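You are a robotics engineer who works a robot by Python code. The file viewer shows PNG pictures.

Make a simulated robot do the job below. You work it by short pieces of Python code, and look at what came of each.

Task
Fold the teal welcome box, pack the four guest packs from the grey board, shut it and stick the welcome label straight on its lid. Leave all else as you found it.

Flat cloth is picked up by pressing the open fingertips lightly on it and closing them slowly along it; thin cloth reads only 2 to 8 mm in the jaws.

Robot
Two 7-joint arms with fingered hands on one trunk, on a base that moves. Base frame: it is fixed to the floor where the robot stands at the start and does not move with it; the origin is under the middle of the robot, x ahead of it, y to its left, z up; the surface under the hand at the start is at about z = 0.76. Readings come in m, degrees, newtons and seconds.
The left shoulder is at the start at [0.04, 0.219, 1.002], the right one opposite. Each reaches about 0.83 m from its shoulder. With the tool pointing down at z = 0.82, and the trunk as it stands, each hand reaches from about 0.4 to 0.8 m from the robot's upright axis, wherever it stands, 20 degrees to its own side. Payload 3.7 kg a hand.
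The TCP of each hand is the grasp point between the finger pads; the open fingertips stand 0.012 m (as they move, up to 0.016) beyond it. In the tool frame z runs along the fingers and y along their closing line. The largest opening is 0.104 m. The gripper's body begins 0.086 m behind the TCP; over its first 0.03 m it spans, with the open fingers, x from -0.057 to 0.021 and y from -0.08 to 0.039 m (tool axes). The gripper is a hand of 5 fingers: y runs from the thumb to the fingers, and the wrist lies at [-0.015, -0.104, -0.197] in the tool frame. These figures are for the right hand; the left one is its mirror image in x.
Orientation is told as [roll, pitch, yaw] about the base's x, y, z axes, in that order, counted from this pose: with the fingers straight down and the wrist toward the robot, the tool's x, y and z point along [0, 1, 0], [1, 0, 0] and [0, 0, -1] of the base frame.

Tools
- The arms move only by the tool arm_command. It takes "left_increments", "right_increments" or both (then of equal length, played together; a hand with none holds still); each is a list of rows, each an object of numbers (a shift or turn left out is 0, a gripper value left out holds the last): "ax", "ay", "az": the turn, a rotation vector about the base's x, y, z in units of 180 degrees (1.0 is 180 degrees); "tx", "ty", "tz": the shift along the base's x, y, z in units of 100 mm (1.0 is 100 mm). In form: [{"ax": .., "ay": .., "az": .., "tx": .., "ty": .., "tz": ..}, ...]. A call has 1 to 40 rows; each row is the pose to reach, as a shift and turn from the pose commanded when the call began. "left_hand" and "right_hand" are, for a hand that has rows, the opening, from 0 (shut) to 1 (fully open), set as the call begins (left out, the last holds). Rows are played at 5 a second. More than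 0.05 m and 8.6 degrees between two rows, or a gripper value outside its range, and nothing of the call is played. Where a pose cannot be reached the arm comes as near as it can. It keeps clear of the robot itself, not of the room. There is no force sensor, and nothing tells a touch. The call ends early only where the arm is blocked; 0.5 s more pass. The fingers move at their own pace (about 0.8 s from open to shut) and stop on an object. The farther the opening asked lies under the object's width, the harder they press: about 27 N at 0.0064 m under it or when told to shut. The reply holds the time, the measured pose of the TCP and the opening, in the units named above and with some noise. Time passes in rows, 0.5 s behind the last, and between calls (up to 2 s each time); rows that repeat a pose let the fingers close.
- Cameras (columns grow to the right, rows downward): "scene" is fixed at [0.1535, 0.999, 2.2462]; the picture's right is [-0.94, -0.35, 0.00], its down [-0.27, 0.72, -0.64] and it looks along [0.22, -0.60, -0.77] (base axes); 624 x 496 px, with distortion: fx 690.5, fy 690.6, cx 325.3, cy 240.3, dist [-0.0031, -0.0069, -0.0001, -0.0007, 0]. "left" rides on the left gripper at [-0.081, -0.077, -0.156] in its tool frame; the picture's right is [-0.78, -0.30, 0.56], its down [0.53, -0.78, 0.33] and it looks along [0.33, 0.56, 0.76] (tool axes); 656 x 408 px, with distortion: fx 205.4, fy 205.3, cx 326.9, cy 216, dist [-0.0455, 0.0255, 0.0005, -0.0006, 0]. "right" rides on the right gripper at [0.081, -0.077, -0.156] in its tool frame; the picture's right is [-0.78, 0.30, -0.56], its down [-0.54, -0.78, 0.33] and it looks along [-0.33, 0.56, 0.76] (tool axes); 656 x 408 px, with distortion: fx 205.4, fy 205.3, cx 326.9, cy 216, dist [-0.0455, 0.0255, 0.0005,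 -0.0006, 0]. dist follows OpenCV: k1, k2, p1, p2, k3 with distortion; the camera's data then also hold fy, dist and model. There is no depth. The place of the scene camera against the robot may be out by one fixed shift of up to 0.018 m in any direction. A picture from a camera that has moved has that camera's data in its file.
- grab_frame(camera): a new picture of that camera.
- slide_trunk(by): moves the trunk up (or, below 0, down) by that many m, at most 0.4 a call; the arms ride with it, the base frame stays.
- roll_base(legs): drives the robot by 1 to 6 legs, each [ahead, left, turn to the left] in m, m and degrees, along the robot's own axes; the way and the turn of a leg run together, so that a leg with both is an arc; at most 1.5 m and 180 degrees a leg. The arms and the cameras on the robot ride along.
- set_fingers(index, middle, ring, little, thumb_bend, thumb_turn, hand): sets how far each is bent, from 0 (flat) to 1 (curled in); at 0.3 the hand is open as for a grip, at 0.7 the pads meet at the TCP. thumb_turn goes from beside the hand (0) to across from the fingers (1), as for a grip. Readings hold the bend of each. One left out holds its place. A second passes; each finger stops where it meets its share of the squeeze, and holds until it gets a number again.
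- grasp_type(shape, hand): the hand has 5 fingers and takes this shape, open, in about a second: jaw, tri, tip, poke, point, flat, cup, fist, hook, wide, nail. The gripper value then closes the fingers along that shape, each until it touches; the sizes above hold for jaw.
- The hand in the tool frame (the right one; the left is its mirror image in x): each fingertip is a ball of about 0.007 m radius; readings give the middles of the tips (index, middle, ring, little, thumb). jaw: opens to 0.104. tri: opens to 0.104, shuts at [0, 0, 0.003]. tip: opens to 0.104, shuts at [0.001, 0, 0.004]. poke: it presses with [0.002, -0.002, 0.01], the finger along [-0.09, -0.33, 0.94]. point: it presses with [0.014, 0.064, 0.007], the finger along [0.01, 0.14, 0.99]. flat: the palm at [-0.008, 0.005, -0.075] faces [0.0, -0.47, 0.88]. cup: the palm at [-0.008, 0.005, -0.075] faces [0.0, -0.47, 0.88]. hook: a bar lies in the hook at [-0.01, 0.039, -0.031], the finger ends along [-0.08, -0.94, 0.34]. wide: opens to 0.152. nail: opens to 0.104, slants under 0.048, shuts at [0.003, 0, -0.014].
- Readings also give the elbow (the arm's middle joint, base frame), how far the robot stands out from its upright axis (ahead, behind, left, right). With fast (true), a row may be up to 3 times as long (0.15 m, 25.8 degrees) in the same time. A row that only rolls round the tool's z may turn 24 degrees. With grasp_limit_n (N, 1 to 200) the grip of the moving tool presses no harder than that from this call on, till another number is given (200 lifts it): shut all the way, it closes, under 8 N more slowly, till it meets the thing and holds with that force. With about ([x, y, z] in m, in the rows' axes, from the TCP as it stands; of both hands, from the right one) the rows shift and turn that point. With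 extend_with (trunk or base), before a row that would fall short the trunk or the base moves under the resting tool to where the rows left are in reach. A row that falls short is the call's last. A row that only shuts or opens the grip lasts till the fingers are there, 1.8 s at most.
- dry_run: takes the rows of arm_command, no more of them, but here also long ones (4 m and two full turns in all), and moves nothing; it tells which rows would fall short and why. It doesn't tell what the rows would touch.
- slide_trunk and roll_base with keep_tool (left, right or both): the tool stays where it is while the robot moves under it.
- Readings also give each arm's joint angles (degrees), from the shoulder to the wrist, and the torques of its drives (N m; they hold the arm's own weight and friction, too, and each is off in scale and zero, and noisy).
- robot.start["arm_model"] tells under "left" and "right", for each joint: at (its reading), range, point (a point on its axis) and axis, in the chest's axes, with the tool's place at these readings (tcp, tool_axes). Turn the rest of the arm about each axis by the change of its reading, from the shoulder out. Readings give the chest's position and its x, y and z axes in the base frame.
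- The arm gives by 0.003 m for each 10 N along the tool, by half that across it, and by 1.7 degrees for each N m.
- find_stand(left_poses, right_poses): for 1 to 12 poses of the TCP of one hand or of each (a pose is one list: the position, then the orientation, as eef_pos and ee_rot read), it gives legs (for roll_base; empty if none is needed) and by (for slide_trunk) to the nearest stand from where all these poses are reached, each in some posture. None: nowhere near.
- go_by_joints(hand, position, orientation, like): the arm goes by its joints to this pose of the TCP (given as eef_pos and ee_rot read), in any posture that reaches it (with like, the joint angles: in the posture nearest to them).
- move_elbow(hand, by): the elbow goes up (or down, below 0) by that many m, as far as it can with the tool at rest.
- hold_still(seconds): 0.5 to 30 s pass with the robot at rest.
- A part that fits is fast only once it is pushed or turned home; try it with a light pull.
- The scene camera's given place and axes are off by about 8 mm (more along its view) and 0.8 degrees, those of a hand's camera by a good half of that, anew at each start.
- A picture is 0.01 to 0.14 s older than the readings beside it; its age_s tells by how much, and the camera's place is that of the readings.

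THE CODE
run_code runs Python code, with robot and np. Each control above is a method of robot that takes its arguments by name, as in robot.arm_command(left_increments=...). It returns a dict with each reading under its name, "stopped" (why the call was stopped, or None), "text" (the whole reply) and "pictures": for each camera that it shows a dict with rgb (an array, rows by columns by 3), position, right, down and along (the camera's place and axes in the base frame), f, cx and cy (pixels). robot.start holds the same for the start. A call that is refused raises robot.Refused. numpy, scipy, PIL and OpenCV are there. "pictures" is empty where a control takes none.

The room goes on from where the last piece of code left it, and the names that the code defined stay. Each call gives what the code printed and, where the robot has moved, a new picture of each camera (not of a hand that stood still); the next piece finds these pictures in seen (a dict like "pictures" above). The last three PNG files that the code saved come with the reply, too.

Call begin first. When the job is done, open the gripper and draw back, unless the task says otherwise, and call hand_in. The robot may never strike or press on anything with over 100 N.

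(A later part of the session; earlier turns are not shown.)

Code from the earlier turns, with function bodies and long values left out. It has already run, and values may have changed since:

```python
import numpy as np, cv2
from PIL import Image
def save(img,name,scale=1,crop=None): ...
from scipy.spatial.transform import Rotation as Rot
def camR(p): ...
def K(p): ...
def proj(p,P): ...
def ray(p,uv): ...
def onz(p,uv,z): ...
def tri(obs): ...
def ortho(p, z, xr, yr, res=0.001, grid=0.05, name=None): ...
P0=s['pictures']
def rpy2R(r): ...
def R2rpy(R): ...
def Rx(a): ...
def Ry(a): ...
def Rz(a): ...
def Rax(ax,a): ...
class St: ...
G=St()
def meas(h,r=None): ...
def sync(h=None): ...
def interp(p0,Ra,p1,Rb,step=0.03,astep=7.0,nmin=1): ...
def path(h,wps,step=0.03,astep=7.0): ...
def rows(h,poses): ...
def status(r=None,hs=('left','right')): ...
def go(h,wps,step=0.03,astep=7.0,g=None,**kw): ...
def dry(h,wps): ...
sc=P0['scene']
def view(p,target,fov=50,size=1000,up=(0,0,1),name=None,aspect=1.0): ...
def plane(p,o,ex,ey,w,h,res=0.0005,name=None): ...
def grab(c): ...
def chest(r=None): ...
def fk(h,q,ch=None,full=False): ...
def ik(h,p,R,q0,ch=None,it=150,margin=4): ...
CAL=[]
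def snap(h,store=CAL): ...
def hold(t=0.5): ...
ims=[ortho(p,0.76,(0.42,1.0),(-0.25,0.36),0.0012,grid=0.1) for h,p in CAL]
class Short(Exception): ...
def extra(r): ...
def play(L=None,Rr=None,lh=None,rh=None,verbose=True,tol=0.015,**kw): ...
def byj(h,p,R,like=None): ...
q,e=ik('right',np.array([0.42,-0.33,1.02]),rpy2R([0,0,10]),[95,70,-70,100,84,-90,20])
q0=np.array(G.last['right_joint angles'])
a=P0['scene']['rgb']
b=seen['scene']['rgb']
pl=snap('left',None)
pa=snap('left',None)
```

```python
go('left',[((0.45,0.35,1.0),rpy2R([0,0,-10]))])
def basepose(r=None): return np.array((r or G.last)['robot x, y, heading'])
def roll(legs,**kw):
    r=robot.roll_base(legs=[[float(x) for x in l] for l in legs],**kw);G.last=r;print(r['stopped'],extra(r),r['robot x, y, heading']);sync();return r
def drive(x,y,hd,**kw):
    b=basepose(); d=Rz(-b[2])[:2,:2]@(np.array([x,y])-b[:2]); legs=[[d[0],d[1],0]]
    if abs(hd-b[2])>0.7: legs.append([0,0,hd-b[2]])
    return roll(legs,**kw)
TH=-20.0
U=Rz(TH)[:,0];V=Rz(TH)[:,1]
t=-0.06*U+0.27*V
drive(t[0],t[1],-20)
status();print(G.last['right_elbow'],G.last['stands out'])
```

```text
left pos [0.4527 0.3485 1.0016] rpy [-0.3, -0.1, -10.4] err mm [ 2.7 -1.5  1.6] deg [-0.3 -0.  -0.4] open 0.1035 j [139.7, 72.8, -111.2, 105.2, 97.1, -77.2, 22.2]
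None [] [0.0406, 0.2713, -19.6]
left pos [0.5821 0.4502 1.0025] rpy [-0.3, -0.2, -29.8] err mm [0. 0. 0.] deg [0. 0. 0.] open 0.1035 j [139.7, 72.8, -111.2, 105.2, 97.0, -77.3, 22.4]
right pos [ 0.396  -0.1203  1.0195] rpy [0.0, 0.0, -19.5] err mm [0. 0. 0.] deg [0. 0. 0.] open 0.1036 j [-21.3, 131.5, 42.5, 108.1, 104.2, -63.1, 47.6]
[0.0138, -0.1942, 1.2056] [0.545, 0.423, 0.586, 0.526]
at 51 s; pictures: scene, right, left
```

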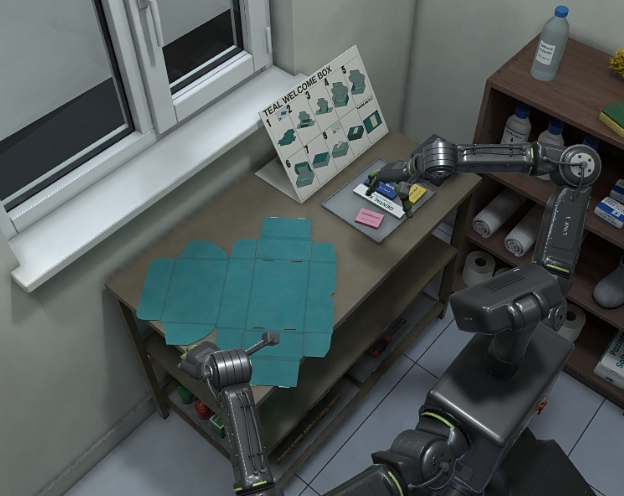

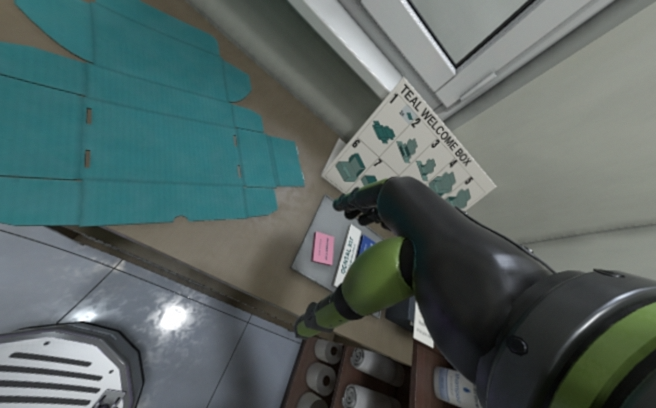

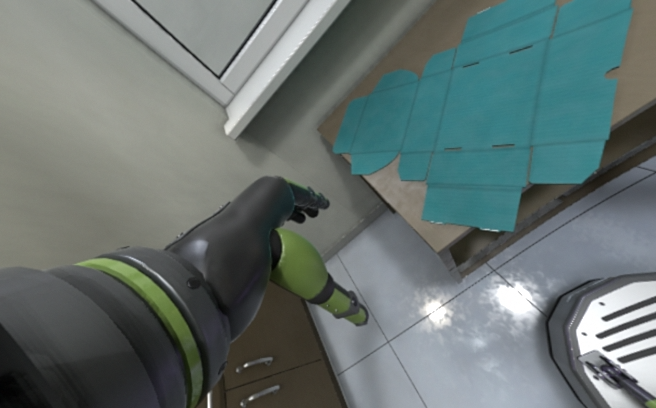

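```python
p,R=G.cmd['right']
q,e=ik('right',p,R,[100,60,-70,100,84,-90,20]);print(q,e)
q0=np.array(G.last['right_joint angles'])
for t in np.linspace(0,1,6):
    P,Q,pts,_=fk('right',q0+(q-q0)*t,full=True);print(np.round(P,3),np.round(pts[3],3),'v elbow',round(pts[3]@V,3))
byj('right',p,R,q)
snap('right');snap('left')
for w in [((0.55,-0.12,0.88),[0,0,10]),((0.62,-0.08,0.86),[0,0,55]),((0.54,0.02,0.86),[0,0,65])]:
    go('right',[(w[0],rpy2R(w[1]))]);hold();snap('right')
go('right',[((0.45,-0.15,0.95),rpy2R([0,0,0]))])
scs=[grab('scene') for i in range(4)]
SC0=dict(scs[0]);SC0['rgb']=np.mean([x['rgb'] for x in scs],0).astype(np.uint8)
ortho(CAL[4][1],0.76,(0.42,1.0),(-0.25,0.36),0.0005,grid=0,name='a.png');
```

```text
[106.33416289  56.78067233 -68.40009856 108.26335861  80.70670991
 -97.18106631  48.84250223] 2.2150721046435927e-05
[ 0.397 -0.119  1.021] [ 0.016 -0.192  1.205] v elbow -0.175
[ 0.314 -0.239  1.042] [-0.083 -0.212  1.155] v elbow -0.228
[ 0.274 -0.277  1.004] [-0.114 -0.233  1.071] v elbow -0.258
[ 0.303 -0.25   0.969] [-0.072 -0.254  1.006] v elbow -0.263
[ 0.359 -0.184  0.975] [ 0.012 -0.263  1.001] v elbow -0.243
[ 0.396 -0.12   1.02 ] [ 0.087 -0.246  1.066] v elbow -0.201
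None []
right pos [ 0.396  -0.1198  1.0199] rpy [0.0, 0.3, -19.7] err mm [0.  0.5 0.4] deg [ 0.1  0.3 -0.2] open 0.1036 j [104.5, 55.6, -65.4, 108.0, 79.8, -99.3, 49.0]
right pos [ 0.5503 -0.1215  0.8804] rpy [-0.1, 0.1, 9.9] err mm [ 0.3 -1.5  0.4] deg [-0.1  0.1 -0.1] open 0.1036 j [87.6, 41.5, -72.0, 78.5, 80.6, -69.0, 6.7]
NOTE ['right hand out of reach, approached as far as the arm can: row 7 (row 7: the arm is stretched; short by 0.003 m and 1.0 degrees)']
STOPPED None []
left pos [0.5823 0.4497 1.0026] rpy [-0.2, -0.2, -29.8] err mm [ 0.2 -0.5  0.1] deg [ 0.1 -0.   0. ] open 0.1035 j [140.0, 72.8, -111.4, 105.5, 97.0, -77.3, 22.5]
right pos [ 0.618  -0.0806  0.8611] rpy [0.0, -0.2, 53.7] err mm [-2.  -0.6  1.1] deg [ 0.2 -0.1 -1.3] open 0.1036 j [92.2, 8.5, -63.8, 14.2, 99.2, -84.2, -68.0]
Traceback (most recent call last):
  File "code14", line 10, in <module>
    go('right',[(w[0],rpy2R(w[1]))]);hold();snap('right')
    ~~^^^^^^^^^^^^^^^^^^^^^^^^^^^^^^
  File "code3", line 64, in go
    return play(L=P,lh=g,**kw) if h=='left' else play(Rr=P,rh=g,**kw)
                                                 ~~~~^^^^^^^^^^^^^^^^
  File "code9", line 28, in play
    raise Short()
Short
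at 60 s; pictures: scene, right
```

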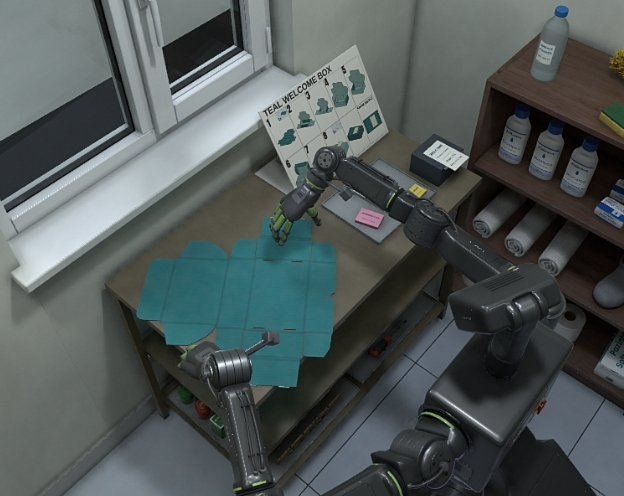

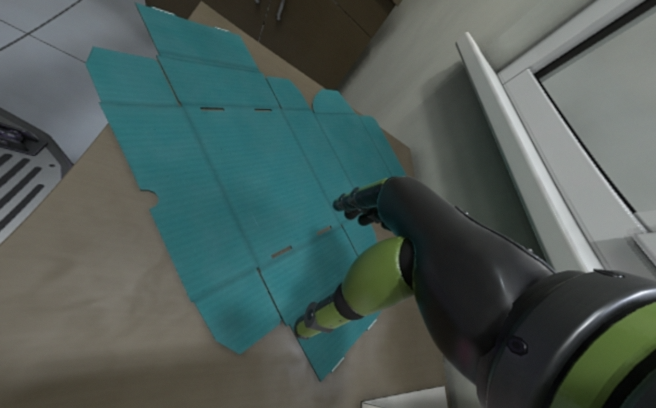

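```python
hold();snap('right')
for w in [((0.54,0.02,0.86),[0,0,60])]:
    go('right',[(w[0],rpy2R(w[1]))]);hold();snap('right')
go('right',[((0.45,-0.15,0.95),rpy2R([0,0,0]))])
scs=[grab('scene') for i in range(4)]
SC0=dict(scs[0]);SC0['rgb']=np.mean([x['rgb'] for x in scs],0).astype(np.uint8)
# blank-aligned views
def bview(p,c,yaw,z=0.76,ar=(-0.16,0.38),br=(-0.28,0.28),res=0.0005,name=None,grid=0):
    A=Rz(yaw)[:,0];B=Rz(yaw)[:,1]
    img=plane(p,np.array([c[0],c[1],z])+A*ar[1]+B*br[1],-B,-A,br[1]-br[0],ar[1]-ar[0],res)
    if grid:
        img=np.ascontiguousarray(img);ov=img.copy()
        for x in np.arange(np.ceil(ar[0]/grid)*grid,ar[1],grid):
            r=int(round((ar[1]-x)/res)); cv2.line(ov,(0,r),(img.shape[1],r),(255,255,0),1)
            for im in(img,ov):cv2.putText(im,'%.2f'%x,(2,r-2),0,0.4,(255,255,0),1)
        for y in np.arange(np.ceil(br[0]/grid)*grid,br[1],grid):
            cc=int(round((br[1]-y)/res)); cv2.line(ov,(cc,0),(cc,img.shape[0]),(255,255,0),1)
            for im in(img,ov):cv2.putText(im,'%.2f'%y,(cc+2,12),0,0.4,(255,255,0),1)
        img=cv2.addWeighted(img,0.75,ov,0.25,0)
    if name: Image.fromarray(img).save(name)
    return img
print(len(CAL),[h for h,p in CAL])
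bview(CAL[0][1],(0.625,0.052),17.5,name='a.png');bview(SC0,(0.638,0.057),17.5,name='b.png');
```

```text
right pos [0.5359 0.0203 0.8619] rpy [0.0, 0.3, 60.1] err mm [-4.1  0.3  1.9] deg [-0.3  0.1  0.1] open 0.1036 j [81.3, 27.5, -64.1, 73.5, 97.6, -78.6, -36.1]
right pos [ 0.448  -0.1496  0.9474] rpy [0.2, 0.0, 0.1] err mm [-2.   0.4 -2.6] deg [0.2 0.  0.1] open 0.1036 j [90.5, 56.8, -63.9, 98.5, 80.8, -81.6, 21.0]
15 ['left', 'right', 'left', 'left', 'left', 'left', 'right', 'right', 'right', 'right', 'right', 'left', 'right', 'right', 'right']
at 66 s; pictures: scene, right, a.png, b.png
```

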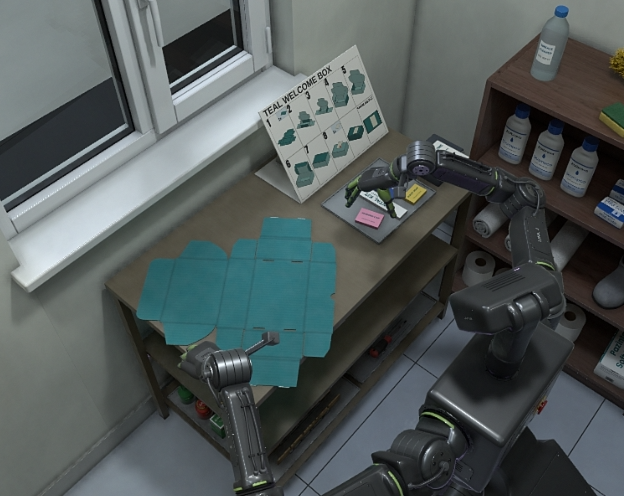

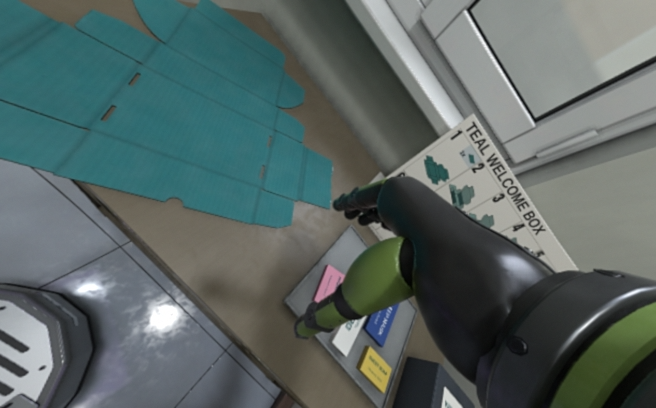

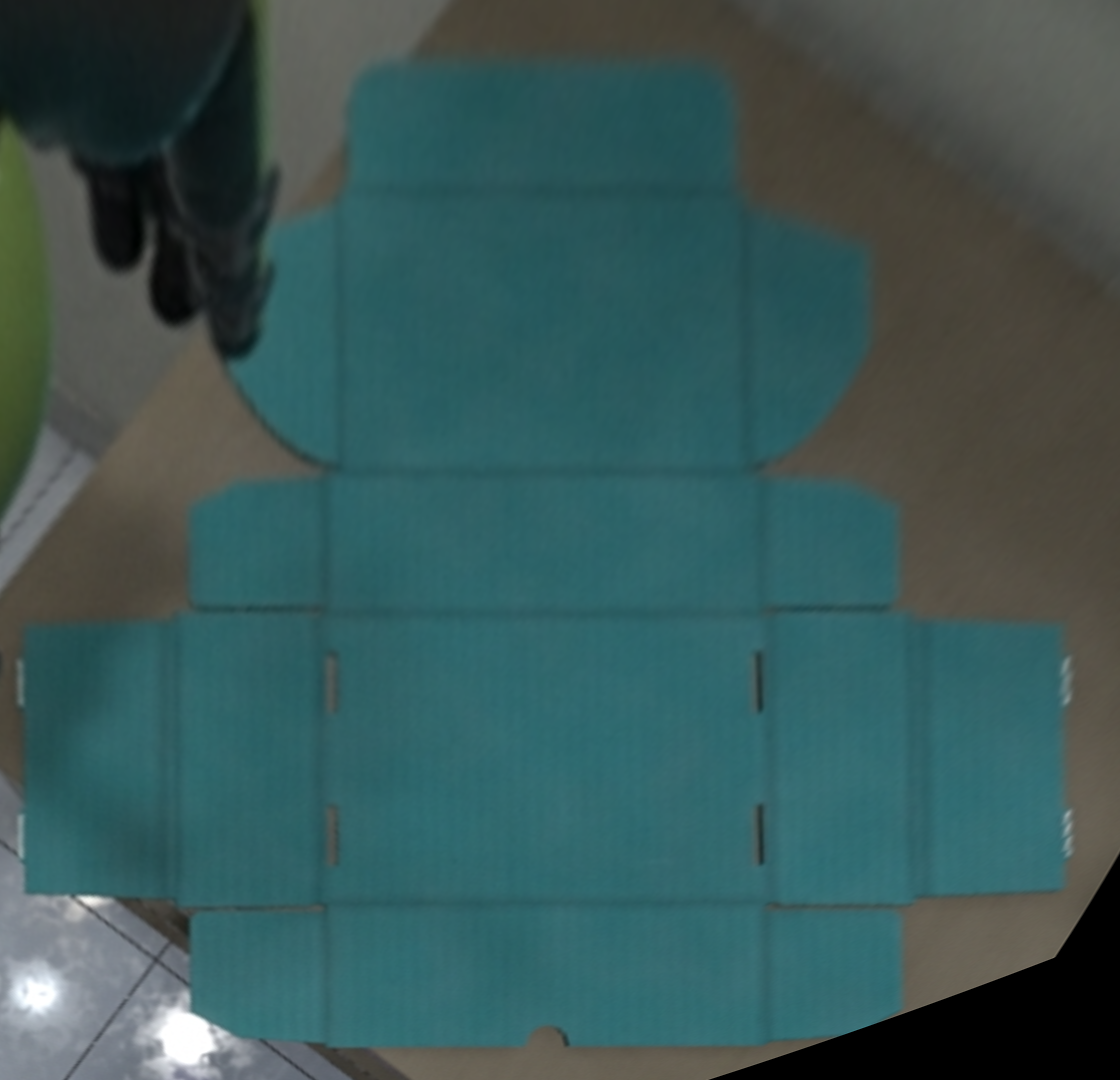

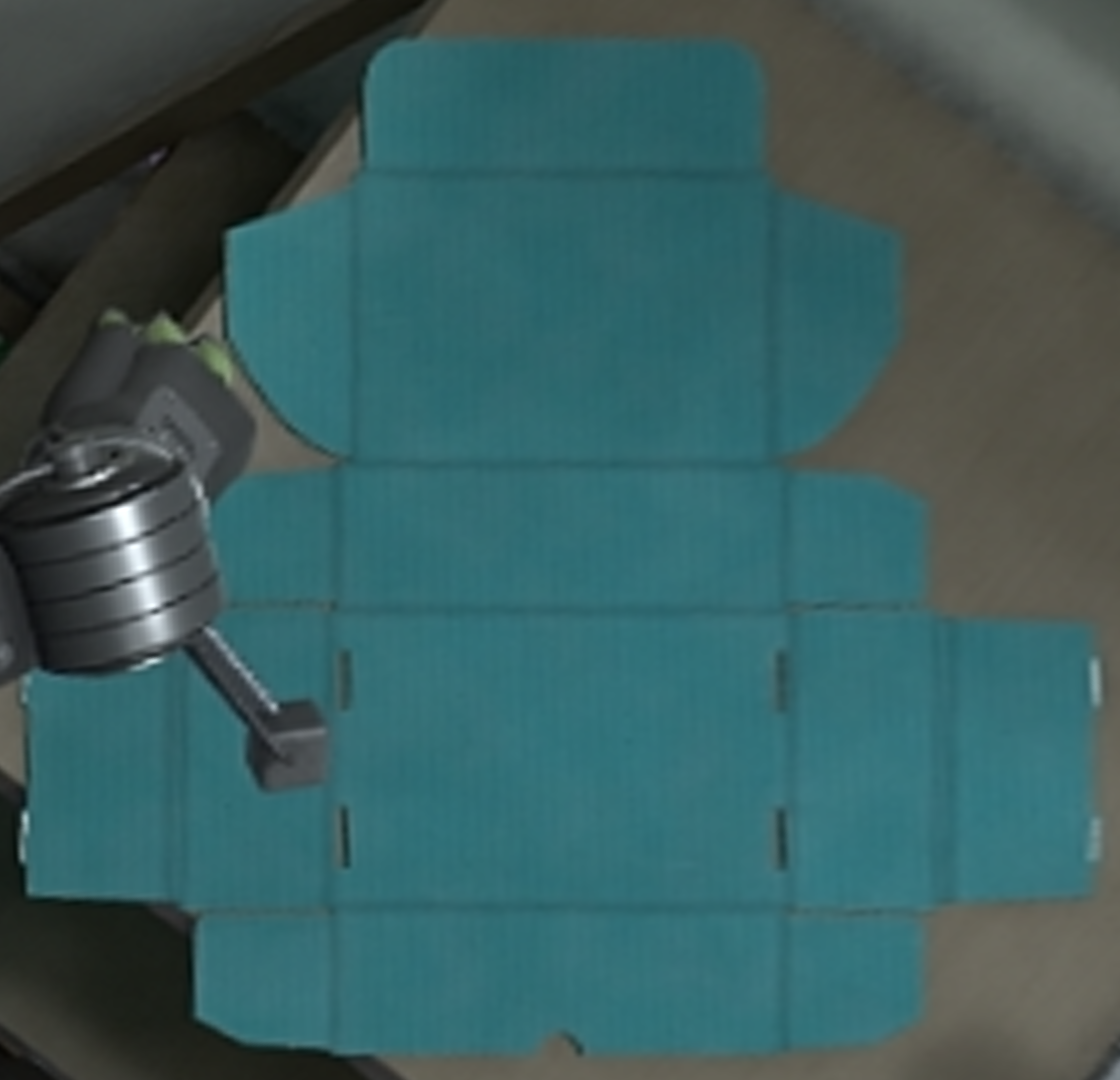

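```python
from scipy.optimize import least_squares
c0=(0.625,0.052);y0=17.5
ref=bview(CAL[0][1],c0,y0)
pts=[(333,652),(333,712),(334,805),(334,865),(759,652),(759,712),(760,805),(760,865),(548,1035),(26,892),(26,628),(1063,626),(1063,890),(191,510),(900,508),(760,468),(335,468),(870,245),(744,198),(905,900),(900,610),(191,908),(188,610),(191,1012),(365,70),(720,68),(342,200)]
def feat(img):
    f=img.astype(np.float32);t=(f[...,1]+f[...,2]-2*f[...,0])/(f.sum(2)+10)
    g=np.log(f.sum(2)+10);g=g-cv2.GaussianBlur(g,(0,0),12)
    return cv2.GaussianBlur(t+0.5*np.clip(g,-.3,.3),(0,0),1.5)
def b2w(px,c=c0,yaw=y0,z=0.76):
    return np.array([c[0],c[1],z])+Rz(yaw)[:,0]*(0.38-px[1]*0.0005)+Rz(yaw)[:,1]*(0.28-px[0]*0.0005)
fr=feat(ref);VIEWS=CAL+[('scene',P0['scene'])];OBS=[]
PAD=80;fr=np.pad(fr,PAD,'edge')
for vi,(h,p) in enumerate(VIEWS):
    cc=c0 if h!='scene' else (0.642,0.05)
    im=bview(p,cc,y0);fi=np.pad(feat(im),PAD,'edge');n=0
    for j,(x,y) in enumerate(pts):
        w=22;S=40;X=x+PAD;Y=y+PAD
        T=fr[Y-w:Y+w+1,X-w:X+w+1];I=fi[Y-w-S:Y+w+S+1,X-w-S:X+w+S+1]
        M=cv2.matchTemplate(I,T,cv2.TM_CCOEFF_NORMED);_,mx,_,(a,b)=cv2.minMaxLoc(M)
        if mx>0.85 and 0<a<2*S and 0<b<2*S:
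            uv=proj(p,b2w((x+a-S,y+b-S),cc))[0]
            if 8<uv[0]<p['rgb'].shape[1]-8 and 8<uv[1]<p['rgb'].shape[0]-8: OBS.append((vi,j,uv));n+=1
    print(vi,h,n,end='; ')
def corr(p,d):
    q=dict(p);Rc=camR(p);q['position']=p['position']+Rc.T@d[:3];Rn=Rot.from_rotvec(d[3:6]).as_matrix()@Rc
    q['right'],q['down'],q['along']=Rn;return q
nP=len(pts);nV=len(VIEWS);idx={'left':0,'right':6,'scene':12}
def res(x):
    D=x[:18];z=x[18];PP=x[19:19+2*nP].reshape(-1,2);E=x[19+2*nP:].reshape(-1,6)
    cams=[corr(p,D[idx[h]:idx[h]+6]+E[i]) for i,(h,p) in enumerate(VIEWS)]
    PW=np.c_[PP,np.full(nP,z)];pr=[proj(c,PW) for c in cams]
    r=[(pr[vi][j]-uv)/0.5 for vi,j,uv in OBS]
    pri=np.r_[D[:3]/0.004,D[3:6]/0.008,D[6:9]/0.004,D[9:12]/0.008,D[12:15]/0.012,D[15:18]/0.014,(E[:,:3]/0.0007).ravel(),(E[:,3:]/0.0015).ravel(),(PP-PP0).ravel()/0.1]
    return np.r_[np.concatenate(r),pri]
PP0=np.array([b2w(x)[:2] for x in pts])
x0=np.r_[np.zeros(18),0.76,PP0.ravel(),np.zeros(6*nV)]
o=least_squares(res,x0,loss='soft_l1',x_scale=0.001)
x=o.x;print('\n',np.round(x[:18].reshape(3,6)*[1000,1000,1000,57.3,57.3,57.3],2),'z',x[18])
rr=o.fun[:2*len(OBS)]*0.5;print('median px',np.median(np.abs(rr)),np.percentile(np.abs(rr),90))
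cov=np.linalg.inv(o.jac.T@o.jac);print('sd',np.round(np.sqrt(np.diag(cov))[:19]*1000,2))
print(np.round(x[19+2*nP:].reshape(-1,6)*[1000,1000,1000,57.3,57.3,57.3],2))
DC={h:x[idx[h]:idx[h]+6] for h in idx};ZB=x[18];PPW=x[19:19+2*nP].reshape(-1,2)
```

```text
0 left 27; 1 right 21; 2 left 20; 3 left 21; 4 left 22; 5 left 14; 6 right 19; 7 right 20; 8 right 13; 9 right 20; 10 right 19; 11 left 24; 12 right 16; 13 right 20; 14 right 16; 15 scene 26; 
 [[-3.700e+00  6.560e+00 -4.160e+00 -4.700e-01 -3.000e-02  1.300e-01]
 [-2.740e+00 -2.000e-02  7.100e+00  1.400e-01  2.200e-01 -1.000e-02]
 [ 4.310e+00  1.326e+01  1.360e+00 -1.800e-01 -2.200e-01  4.400e-01]] z 0.7576876332976444
median px 0.13493514920332927 0.4106376852618183
sd [1.8  1.47 2.82 1.89 1.63 2.19 1.98 1.23 2.66 1.81 1.57 2.09 6.79 7.95
 5.37 4.3  3.96 3.39 3.44]
[[-0.06  0.51 -0.75  0.06  0.03  0.06]
 [-0.26  0.15 -0.1   0.    0.05  0.08]
 [ 0.27  0.3   0.56  0.02 -0.08 -0.03]
 [ 0.29  0.27  0.03  0.06 -0.    0.08]
 [-0.62 -0.56 -0.63 -0.04  0.03 -0.01]
 [-0.23  0.02 -0.06 -0.06  0.   -0.03]
 [-0.12 -0.36  0.54 -0.   -0.    0.03]
 [ 0.01 -0.06  0.33  0.07 -0.08 -0.01]
 [-0.25  1.24  0.15  0.08  0.   -0.02]
 [ 0.25 -0.11 -1.45 -0.13  0.02  0.12]
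 [ 0.55 -0.36 -0.33 -0.04 -0.03 -0.05]
 [ 0.14 -0.5   0.67 -0.06 -0.   -0.04]
 [-0.11 -0.06  0.21  0.13 -0.   -0.  ]
 [ 0.05  0.02 -0.53 -0.06  0.04 -0.01]
 [-0.09  0.09  0.67 -0.02  0.   -0.12]
 [ 0.01  0.03  0.   -0.   -0.    0.  ]]
at 66 s; pictures: none, as the robot has not moved
```

```python
def fingers(h,**kw):
    r=robot.set_fingers(hand=h,**{k:float(v) for k,v in kw.items()});G.last=r
    if r['stopped'] or extra(r):print(r['stopped'],extra(r))
    return r
def shape(h,sh):
    r=robot.grasp_type(shape=sh,hand=h);G.last=r
    if r['stopped'] or extra(r):print(r['stopped'],extra(r))
    return r
FT=[];FP=[]
for b in np.arange(0,1.01,0.1):
    r=fingers('right',index=b,middle=b,ring=b,little=b,thumb_bend=0,thumb_turn=0)
    FT.append((r['right_bend'],r['right_fingertips']));print(r['right_bend'],r['right_fingertips'])
TT=[]
for tt in (0,0.5,0.75,1.0):
  for b in (0,0.15,0.3,0.5,0.7,0.85,1.0):
    r=fingers('right',index=0,middle=0,ring=0,little=0,thumb_bend=b,thumb_turn=tt)
    TT.append((r['right_bend'],r['right_fingertips']));print(r['right_bend'][4:],r['right_fingertips'][4])
ims=[]
for sh in ('poke','point','hook','nail','tip','tri','wide','flat','jaw'):
    r=shape('right',sh);print(sh,r['right_bend'],r['right_fingertips'],r['right_opening'])
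    ims.append(grab('right')['rgb'][100:400,200:600])
save(np.vstack([np.hstack(ims[i:i+3]) for i in(0,3,6)]),'a.png',1.2)
```

```text
[0.18, 0.05, 0.0, 0.15, 0.1, 0.64] [[0.0093, 0.0733, -0.005], [-0.0099, 0.1007, -0.0138], [-0.0329, 0.0967, -0.0233], [-0.0503, 0.068, -0.0278], [0.0487, -0.074, -0.015]]
[0.09, 0.1, 0.1, 0.09, 0.05, 0.27] [[0.0093, 0.086, -0.0116], [-0.0099, 0.0916, -0.0079], [-0.0313, 0.0853, -0.0124], [-0.0505, 0.0712, -0.0306], [0.0947, -0.0624, -0.0562]]
[0.21, 0.2, 0.2, 0.19, 0.03, 0.0] [[0.0087, 0.073, -0.0035], [-0.0112, 0.0766, 0.0014], [-0.0288, 0.0743, -0.0048], [-0.0467, 0.0638, -0.024], [0.1073, -0.0449, -0.0884]]
[0.31, 0.3, 0.3, 0.3, 0.03, 0.0] [[0.0052, 0.059, 0.0038], [-0.0111, 0.0605, 0.004], [-0.0284, 0.0594, -0.0002], [-0.0441, 0.0562, -0.0186], [0.1073, -0.0449, -0.0884]]
[0.4, 0.4, 0.4, 0.39, 0.03, 0.0] [[0.0061, 0.047, 0.0037], [-0.0111, 0.0469, 0.0032], [-0.0284, 0.0462, 0.0], [-0.0436, 0.0477, -0.0149], [0.1073, -0.0449, -0.0884]]
[0.5, 0.5, 0.5, 0.41, 0.03, 0.0] [[0.006, 0.0324, 0.004], [-0.0108, 0.0333, 0.0044], [-0.028, 0.0338, 0.0003], [-0.0451, 0.0461, -0.0146], [0.1073, -0.0449, -0.0884]]
[0.6, 0.6, 0.6, 0.49, 0.02, 0.0] [[0.0056, 0.0199, 0.0038], [-0.0111, 0.0195, 0.0042], [-0.0273, 0.0195, 0.0003], [-0.0445, 0.0338, -0.01], [0.1074, -0.0455, -0.0898]]
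[0.69, 0.69, 0.7, 0.55, 0.02, 0.0] [[0.0066, 0.0062, 0.004], [-0.0099, 0.0066, 0.0043], [-0.027, 0.0078, 0.0], [-0.0422, 0.0245, -0.0085], [0.1074, -0.0455, -0.0898]]
[0.75, 0.79, 0.79, 0.6, 0.02, 0.0] [[0.005, -0.0056, -0.0042], [-0.0102, -0.0082, -0.0132], [-0.0249, -0.0113, -0.0178], [-0.0406, 0.0187, -0.0089], [0.1074, -0.0455, -0.0898]]
[0.83, 0.89, 0.89, 0.67, 0.02, 0.0] [[0.005, -0.0158, -0.0216], [-0.0089, -0.0141, -0.0374], [-0.024, -0.0164, -0.0406], [-0.0413, 0.0088, -0.0098], [0.1074, -0.0455, -0.0898]]
[0.91, 1.0, 0.99, 0.72, 0.02, 0.0] [[0.0039, -0.0161, -0.0421], [-0.0087, -0.0084, -0.057], [-0.025, -0.0112, -0.0623], [-0.0408, 0.0002, -0.0117], [0.1074, -0.0455, -0.0898]]
[0.02, 0.0] [0.1074, -0.0455, -0.0898]
[0.15, 0.03] [0.1079, -0.04, -0.0857]
[0.34, 0.03] [0.108, -0.0285, -0.0795]
[0.39, 0.1] [0.0999, -0.0052, -0.075]
[0.33, 0.11] [0.093, 0.0143, -0.0667]
[0.9, 0.15] [0.0767, 0.0308, -0.0572]
[1.0, 0.0] [0.0423, 0.0445, -0.053]
[0.34, 0.35] [0.0858, -0.058, -0.0373]
[0.24, 0.5] [0.0715, -0.0678, -0.0268]
[0.31, 0.51] [0.0711, -0.0559, -0.0213]
[0.32, 0.57] [0.0694, -0.0453, -0.0174]
[0.76, 0.5] [0.063, -0.0166, -0.0106]
[0.96, 0.26] [0.0506, 0.0188, -0.0224]
[1.0, 0.3] [0.0336, 0.037, -0.0395]
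[0.17, 0.35] [0.0806, -0.0592, -0.0324]
[0.28, 0.71] [0.0407, -0.0715, -0.0092]
[0.31, 0.76] [0.0383, -0.0606, -0.0038]
[0.32, 0.82] [0.0357, -0.0495, -0.001]
[0.78, 0.66] [0.0318, -0.016, 0.0022]
[0.95, 0.55] [0.0303, 0.0125, -0.0098]
[1.0, 0.26] [0.0317, 0.0354, -0.0368]
[0.21, 0.36] [0.082, -0.0579, -0.0333]
[0.21, 0.9] [0.014, -0.0726, -0.005]
[0.31, 0.98] [0.0005, -0.0603, 0.0019]
[0.32, 1.0] [-0.0027, -0.0482, 0.0045]
[0.32, 1.0] [-0.0011, -0.0177, 0.0061]
[0.79, 0.87] [0.0025, 0.003, 0.0011]
[1.0, 0.52] [0.0179, 0.0347, -0.034]
poke [0.7, 0.92, 0.93, 0.93, 1.0, 0.97] [[0.0021, 0.0041, 0.004], [-0.0086, -0.0029, -0.0446], [-0.0256, -0.0069, -0.0515], [-0.0393, -0.0092, -0.0566], [0.0093, -0.0002, -0.0395]] 0.0
point [0.25, 0.97, 0.97, 0.97, 1.0, 0.6] [[0.0133, 0.0666, -0.0022], [-0.0085, -0.0081, -0.0529], [-0.0245, -0.0108, -0.0576], [-0.0372, -0.0094, -0.0623], [0.0178, 0.0315, -0.0259]] 0.0
hook [0.58, 0.52, 0.55, 0.62, 0.32, 0.11] [[0.0079, 0.0334, -0.0167], [-0.0101, 0.0371, -0.0099], [-0.029, 0.0325, -0.0143], [-0.0466, 0.0247, -0.0279], [0.0483, 0.0495, -0.0424]] 0.0399
nail [0.32, 0.92, 0.92, 0.94, 0.32, 0.93] [[0.0003, 0.0584, 0.0018], [-0.009, -0.0036, -0.045], [-0.025, -0.0064, -0.0515], [-0.0378, -0.0081, -0.0579], [0.0067, -0.0547, 0.0028]] 0.0924
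tip [0.31, 0.93, 0.95, 0.96, 0.3, 0.97] [[0.0003, 0.0584, 0.0018], [-0.0084, -0.0033, -0.0475], [-0.0251, -0.0068, -0.0547], [-0.0371, -0.0085, -0.0614], [0.0017, -0.0582, 0.0016]] 0.0963
tri [0.31, 0.35, 0.95, 0.96, 0.3, 0.97] [[0.0079, 0.057, 0.0035], [-0.0088, 0.0522, 0.0041], [-0.0251, -0.0068, -0.0547], [-0.0371, -0.0085, -0.0614], [0.0017, -0.0582, 0.0016]] 0.1004
wide [0.14, 0.17, 0.2, 0.11, 0.0, 1.0] [[0.0057, 0.0819, -0.0134], [-0.0103, 0.0819, -0.0121], [-0.0283, 0.0749, -0.0123], [-0.0477, 0.0694, -0.029], [0.0003, -0.0832, -0.0136]] 0.1508
flat [0.0, 0.02, 0.03, 0.01, 0.32, 0.21] [[0.0101, 0.0962, -0.0242], [-0.0099, 0.1033, -0.0182], [-0.0321, 0.095, -0.0221], [-0.0536, 0.0763, -0.0362], [0.0505, 0.0503, -0.0452]] 0.0
jaw [0.3, 0.29, 0.26, 0.26, 0.33, 0.88] [[0.0063, 0.0581, 0.0029], [-0.0106, 0.0609, 0.003], [-0.0278, 0.0642, -0.002], [-0.0443, 0.059, -0.0203], [0.0095, -0.0507, 0.0034]] 0.0985
at 124 s; pictures: scene, right, a.png
```

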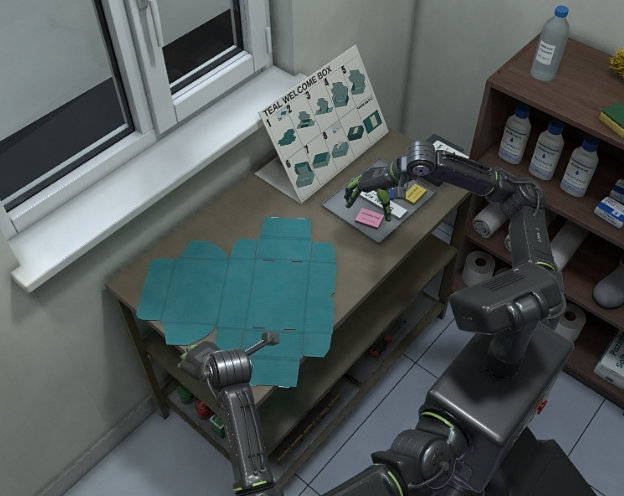

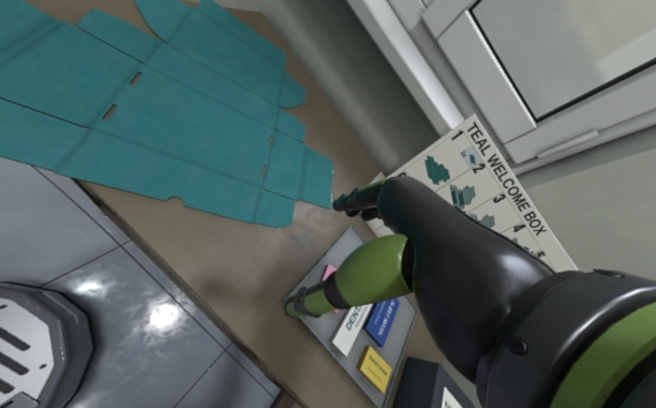

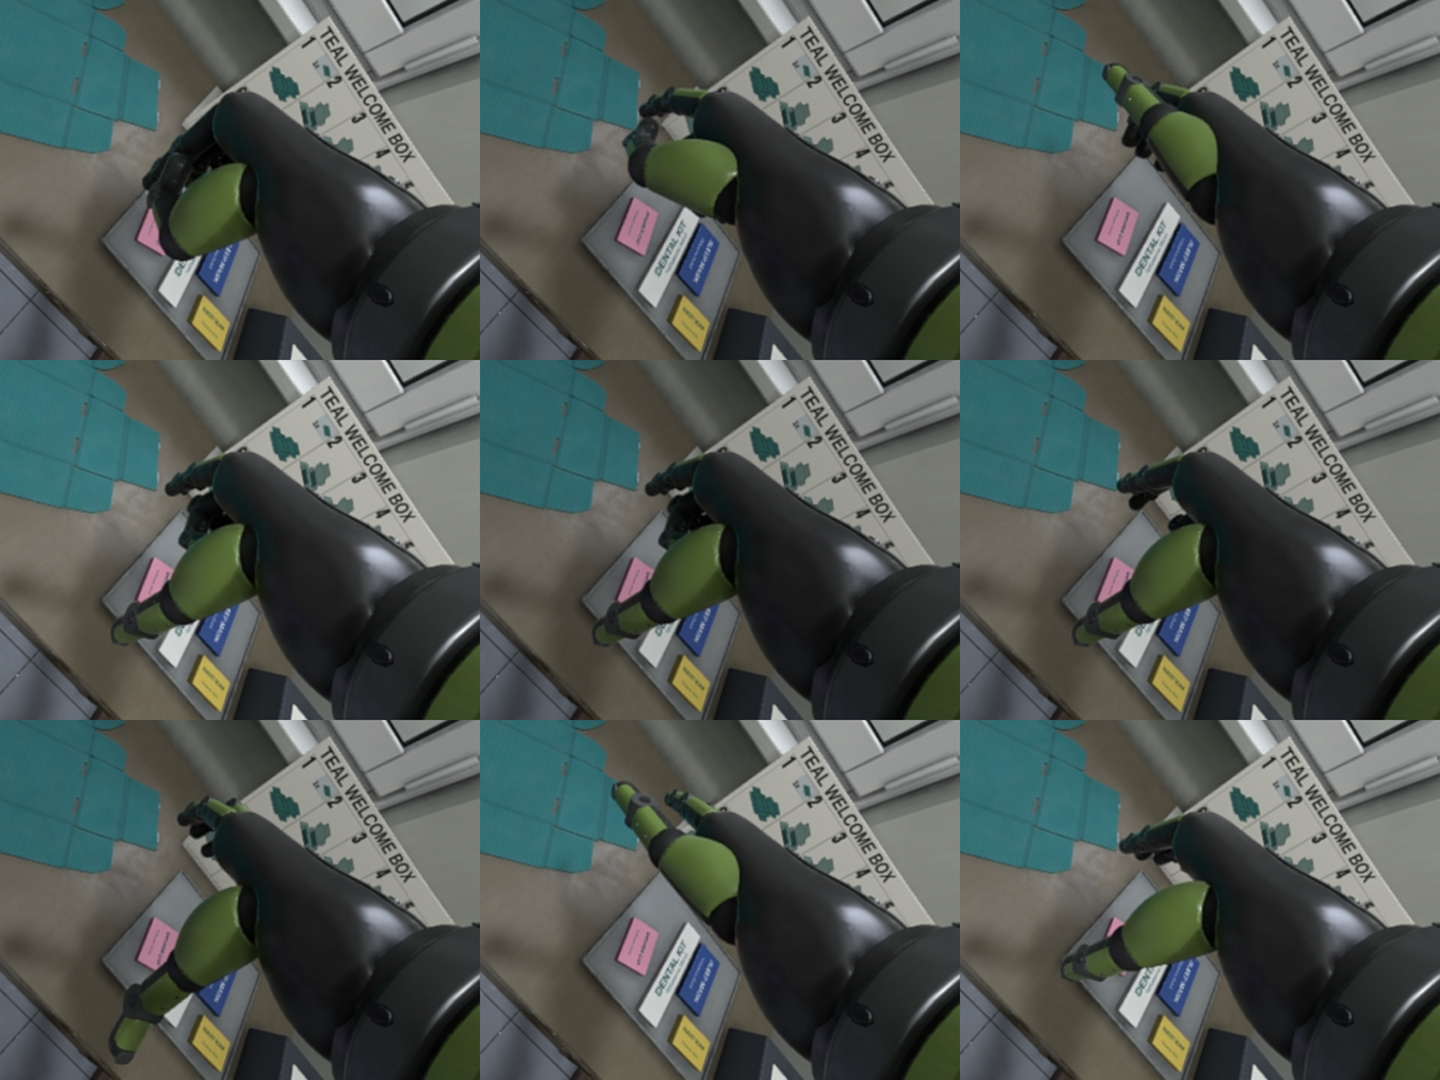

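```python
hold(2)
def cam(h,p): return corr(p,DC[h])
def tips(h,r=None):
    r=r or G.last;p,R=meas(h,r);return p+np.array(r[h+'_fingertips'])@R.T
ims=[]
TIPV={}
for h in('left','right'):
    p=grab(h);TIPV[h]=(p,tips(h));im=cv2.resize(p['rgb'][170:370,250:410],None,fx=5,fy=5,interpolation=cv2.INTER_CUBIC)
    for c,col in((p,(255,0,0)),(cam(h,p),(255,255,0))):
        for T in tips(h)[[0,1,4]]:
            uv=(proj(c,T)[0]-[250,170]+0.5)*5-0.5;rad=0.007*205.4/np.dot(T-c['position'],c['along'])*5
            cv2.circle(im,tuple(int(round(a)) for a in uv),int(rad),col,1)
    ims.append(im)
save(np.hstack(ims),'a.png')
SC=cam('scene',SC0)
bview(SC,(0,0),TH,ZB-0.002,(0.3,1.05),(-0.55,0.65),0.0008,'b.png',0.05)
cb=PPW[:8].mean(0);dv=PPW[:4].mean(0)-PPW[4:8].mean(0);yb=np.degrees(np.arctan2(dv[1],dv[0]))-90;print(cb,yb)
print(np.round(1000*(PPW-cb)@Rz(yb)[:2,:2],1).tolist())
```

```text
[0.62336318 0.05982623] 17.56757516414909
[[53.9, 109.6], [24.2, 109.5], [-23.7, 109.3], [-54.4, 109.3], [54.5, -109.3], [23.8, -109.5], [-23.7, -109.5], [-54.7, -109.4], [-141.1, 0.2], [-68.3, 265.7], [66.3, 265.3], [67.6, -266.3], [-67.6, -265.7], [126.8, 181.5], [128.4, -182.2], [149.4, -111.2], [148.6, 108.7], [263.8, -167.7], [288.7, -103.1], [-72.8, -183.3], [75.9, -182.3], [-75.7, 181.5], [75.7, 183.3], [-131.5, 183.6], [353.1, 92.3], [354.5, -90.8], [286.3, 103.4]]
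at 126 s; pictures: scene, a.png, b.png
```

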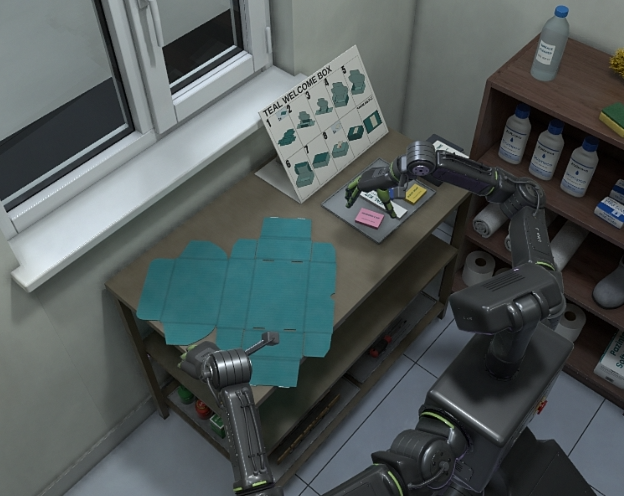

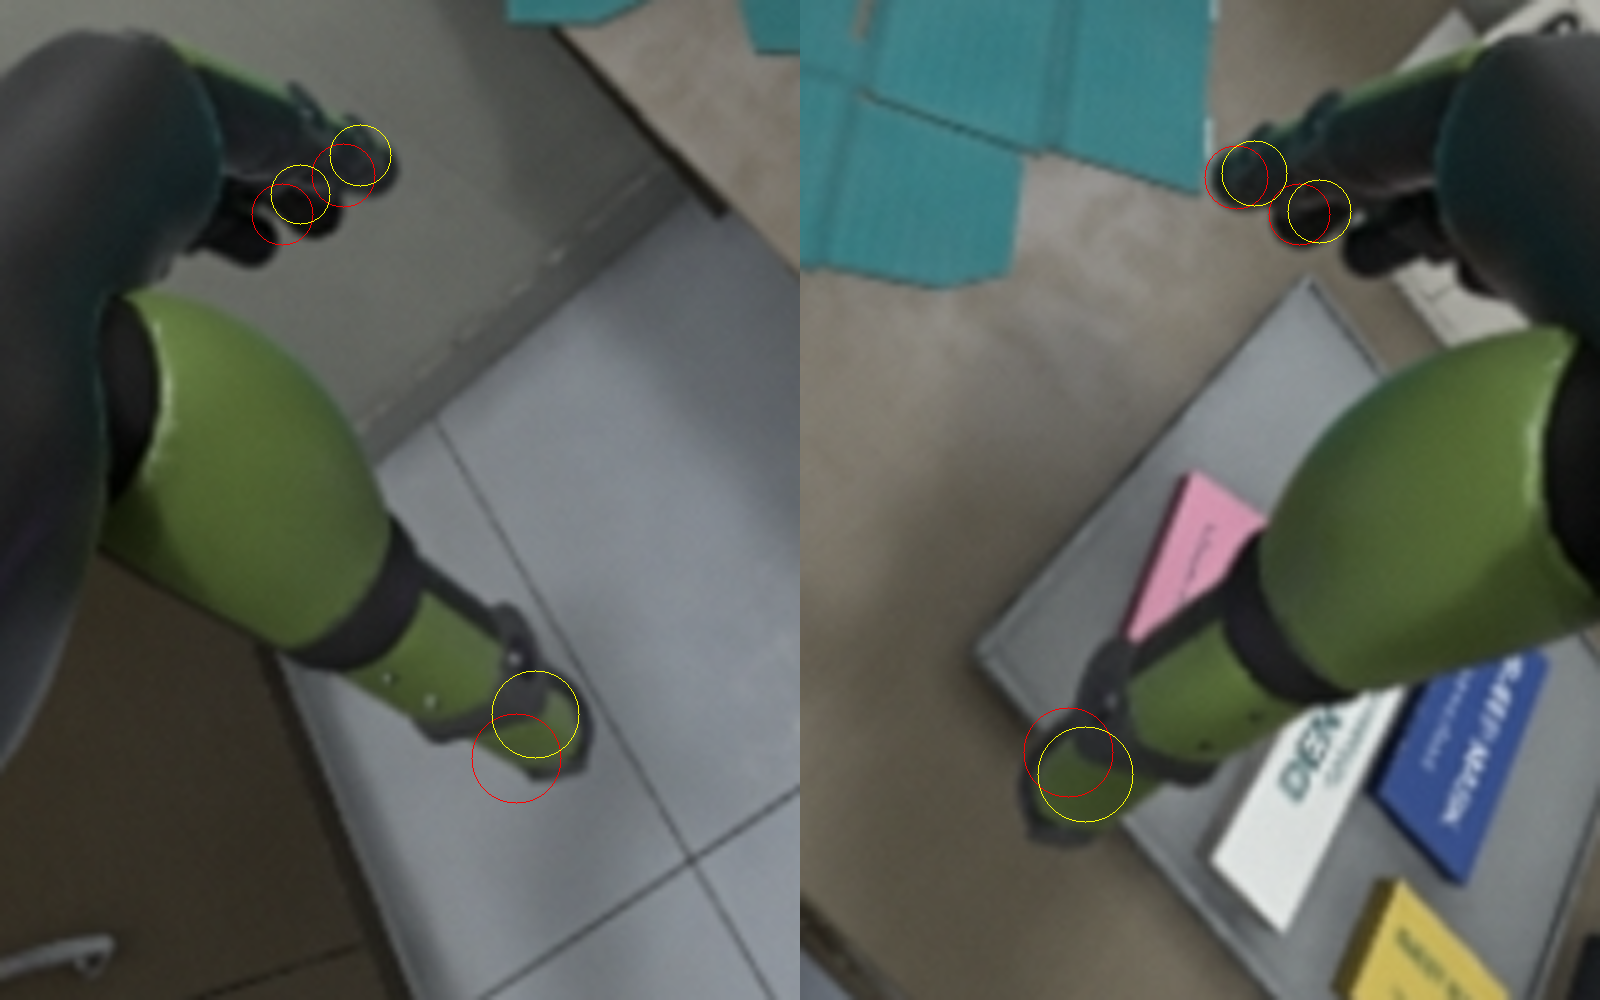

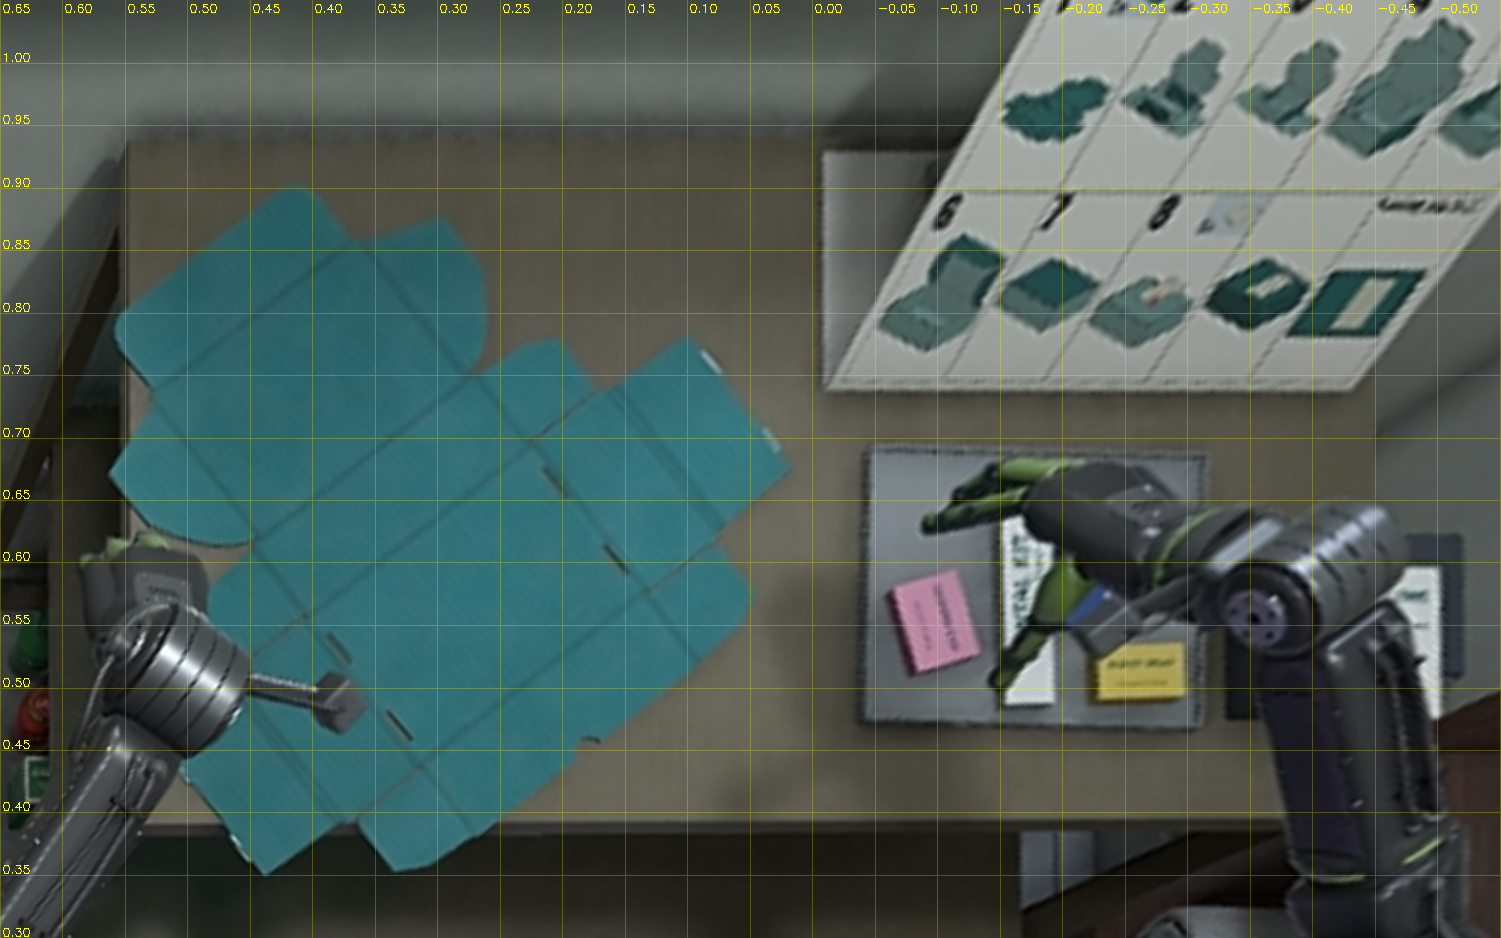

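```python
TH=-19.7;RW=Rz(TH)   # base = RW @ W
def meas(h,r=None):
    r=r or G.last
    return RW.T@np.array(r[h+'_eef_pos']),RW.T@rpy2R(r[h+'_ee_rot'])
def chest(r=None):
    r=r or G.last
    return RW.T@np.array(r['chest position']),RW.T@np.array(r['chest axes']).T
def rows(h,poses):
    p,R=G.cmd[h]; o=[]
    for q,Q in poses:
        rv=RW@Rot.from_matrix(Q@R.T).as_rotvec()/np.pi; t=RW@(q-p)*10
        o.append(dict(ax=float(rv[0]),ay=float(rv[1]),az=float(rv[2]),tx=float(t[0]),ty=float(t[1]),tz=float(t[2])))
    return o
def status(r=None,hs=('left','right')):
    r=r or G.last
    for h in hs:
        p,R=meas(h,r); e=p-G.cmd[h][0]; er=np.degrees(Rot.from_matrix(R@G.cmd[h][1].T).as_rotvec())
        print(h,np.round(p,4),'rpy',np.round(R2rpy(R),1),'err',np.round(e*1000,1),np.round(er,1),'op',r[h+'_opening'],'j',np.round(r[h+'_joint angles']).astype(int))
def byj(h,p,R,like=None):
    kw=dict(like=[float(x) for x in like]) if like is not None else {}
    r=robot.go_by_joints(hand=h,position=[float(x) for x in RW@np.array(p,float)],orientation=[float(x) for x in R2rpy(RW@R)],**kw);G.last=r
    G.cmd[h]=(np.array(p,float),R); print(r['stopped'],extra(r)); status(hs=[h])
    if r['stopped'] or np.linalg.norm(meas(h)[0]-G.cmd[h][0])>0.01: sync(h); raise Short()
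def basepose(r=None):
    b=np.array((r or G.last)['robot x, y, heading']);return np.r_[RW[:2,:2].T@b[:2],b[2]-TH]
def cam(h,p):
    q=corr(p,DC[h])
    for k in('position','right','down','along'): q[k]=RW.T@q[k]
    return q
def C(h): return cam(h,grab(h))
def S(h): return cam(h,seen[h])
def top(p,z=None,ur=(0.25,0.95),vr=(-0.1,0.7),res=0.0007,name=None,grid=0.05): return bview(p,(0,0),0,ZB if z is None else z,ur,vr,res,name,grid)
np.set_printoptions(suppress=True,linewidth=200)
sync();print(basepose());status()
BC=RW.T@np.r_[cb,ZB];BY=yb-TH;print(BC,BY)
go('right',[((0.50,0.12,0.92),rpy2R([0,0,0]))])
dry('left',[((0.58,0.44,0.93),rpy2R([-25,0,-35]))])
go('left',[((0.58,0.44,0.93),rpy2R([-25,0,-35]))])
HV=[]
def hv():
    p=C('left');HV.append((p,G.last));P,R=meas('right')
    im=plane(p,P+R@np.array([0.006,-0.15,-0.22]),R[:,1],R[:,2],0.28,0.26,0.0004);im=np.ascontiguousarray(im)
    for k in np.arange(-0.2,0.13,0.02):
        c=int((k+0.15)/0.0004);r_=int((k+0.22)/0.0004)
        im[:,c:c+1]=im[:,c:c+1]*0.7+np.array([77,77,0]) if 0<=c<im.shape[1] else 0
        if 0<=r_<im.shape[0]: im[r_]=im[r_]*0.7+np.array([77,77,0])
        cv2.putText(im,'%d'%round(k*1000),(c+1,12),0,0.4,(255,255,0));cv2.putText(im,'%d'%round(k*1000),(1,r_-1),0,0.4,(255,255,0))
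    print(G.last['right_bend'],G.last['right_fingertips'])
    return im
hold(1);i1=hv()
fingers('right',index=0,middle=1,ring=1,little=1,thumb_bend=0.3,thumb_turn=1);hold(3);i2=hv()
fingers('right',index=0.7,middle=0.7,ring=0.7,little=0.7,thumb_bend=0.0,thumb_turn=0);hold(3);i3=hv()
shape('right','nail');hold(2);go('right',[(None,None)],g=0.25);hold(1);i4=hv()
save(np.vstack([np.hstack([i1,i2]),np.hstack([i3,i4])]),'a.png')
shape('right','jaw');hold(2);
```

```text
[-0.05319653  0.26901288  0.1       ]
left [0.3954 0.6184 1.002 ] rpy [ -0.3  -0.2 -10. ] err [0. 0. 0.] [0. 0. 0.] op 0.1035 j [ 139   73 -110  105   97  -78   22]
right [0.4733 0.0102 0.9471] rpy [ 0.1  0.  19.9] err [0. 0. 0.] [0. 0. 0.] op 0.099 j [ 90  57 -64  99  81 -82  21]
[0.56671094 0.26645741 0.75768763] 37.26757516414909
right [0.4992 0.1199 0.9196] rpy [-0.1  0.7 -0.1] err [-0.8 -0.1 -0.4] [-0.1  0.7 -0.1] op 0.099 j [ 94  38 -74  98  64 -89  57]
every row is in reach
left fingertips at the last pose, as now bent (base frame): [[0.722, 0.168, 0.93], [0.735, 0.176, 0.922], [0.75, 0.185, 0.918], [0.766, 0.2, 0.929], [0.66, 0.267, 0.928]]
left [0.5831 0.4388 0.9293] rpy [-25.1   0.3 -35. ] err [ 3.1 -1.2 -0.7] [0.1 0.3 0. ] op 0.1035 j [103  29 -98  42 134 -70 -18]
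[0.31, 0.3, 0.3, 0.31, 0.07, 0.97] [[0.0066, 0.057, 0.0039], [-0.0111, 0.0589, 0.0038], [-0.0281, 0.0602, -0.0003], [-0.0432, 0.0567, -0.0188], [0.0014, -0.0588, 0.0009]]
[0.0, 1.0, 0.98, 0.94, 0.3, 0.97] [[0.0124, 0.0963, -0.025], [-0.0106, -0.0065, -0.0582], [-0.0244, -0.0134, -0.0598], [-0.0344, -0.0166, -0.056], [0.0002, -0.0596, 0.0019]]
[0.7, 0.7, 0.7, 0.68, 0.0, 0.03] [[0.0059, 0.0064, 0.0043], [-0.0112, 0.0076, 0.004], [-0.0273, 0.0076, 0.0009], [-0.0417, 0.0125, -0.0117], [0.1066, -0.0472, -0.0896]]
right [0.4999 0.1189 0.9199] rpy [-0.   0.3  0. ] err [-0.1 -1.1 -0.1] [-0.   0.3  0. ] op 0.0259 j [ 93  38 -72  99  64 -90  56]
[0.71, 0.93, 0.95, 0.96, 0.5, 1.0] [[0.0025, 0.0209, -0.0136], [-0.0084, -0.004, -0.0471], [-0.0253, -0.0074, -0.0559], [-0.036, -0.008, -0.0607], [0.0017, -0.021, -0.0148]]
at 149 s; pictures: scene, right, left, a.png
```

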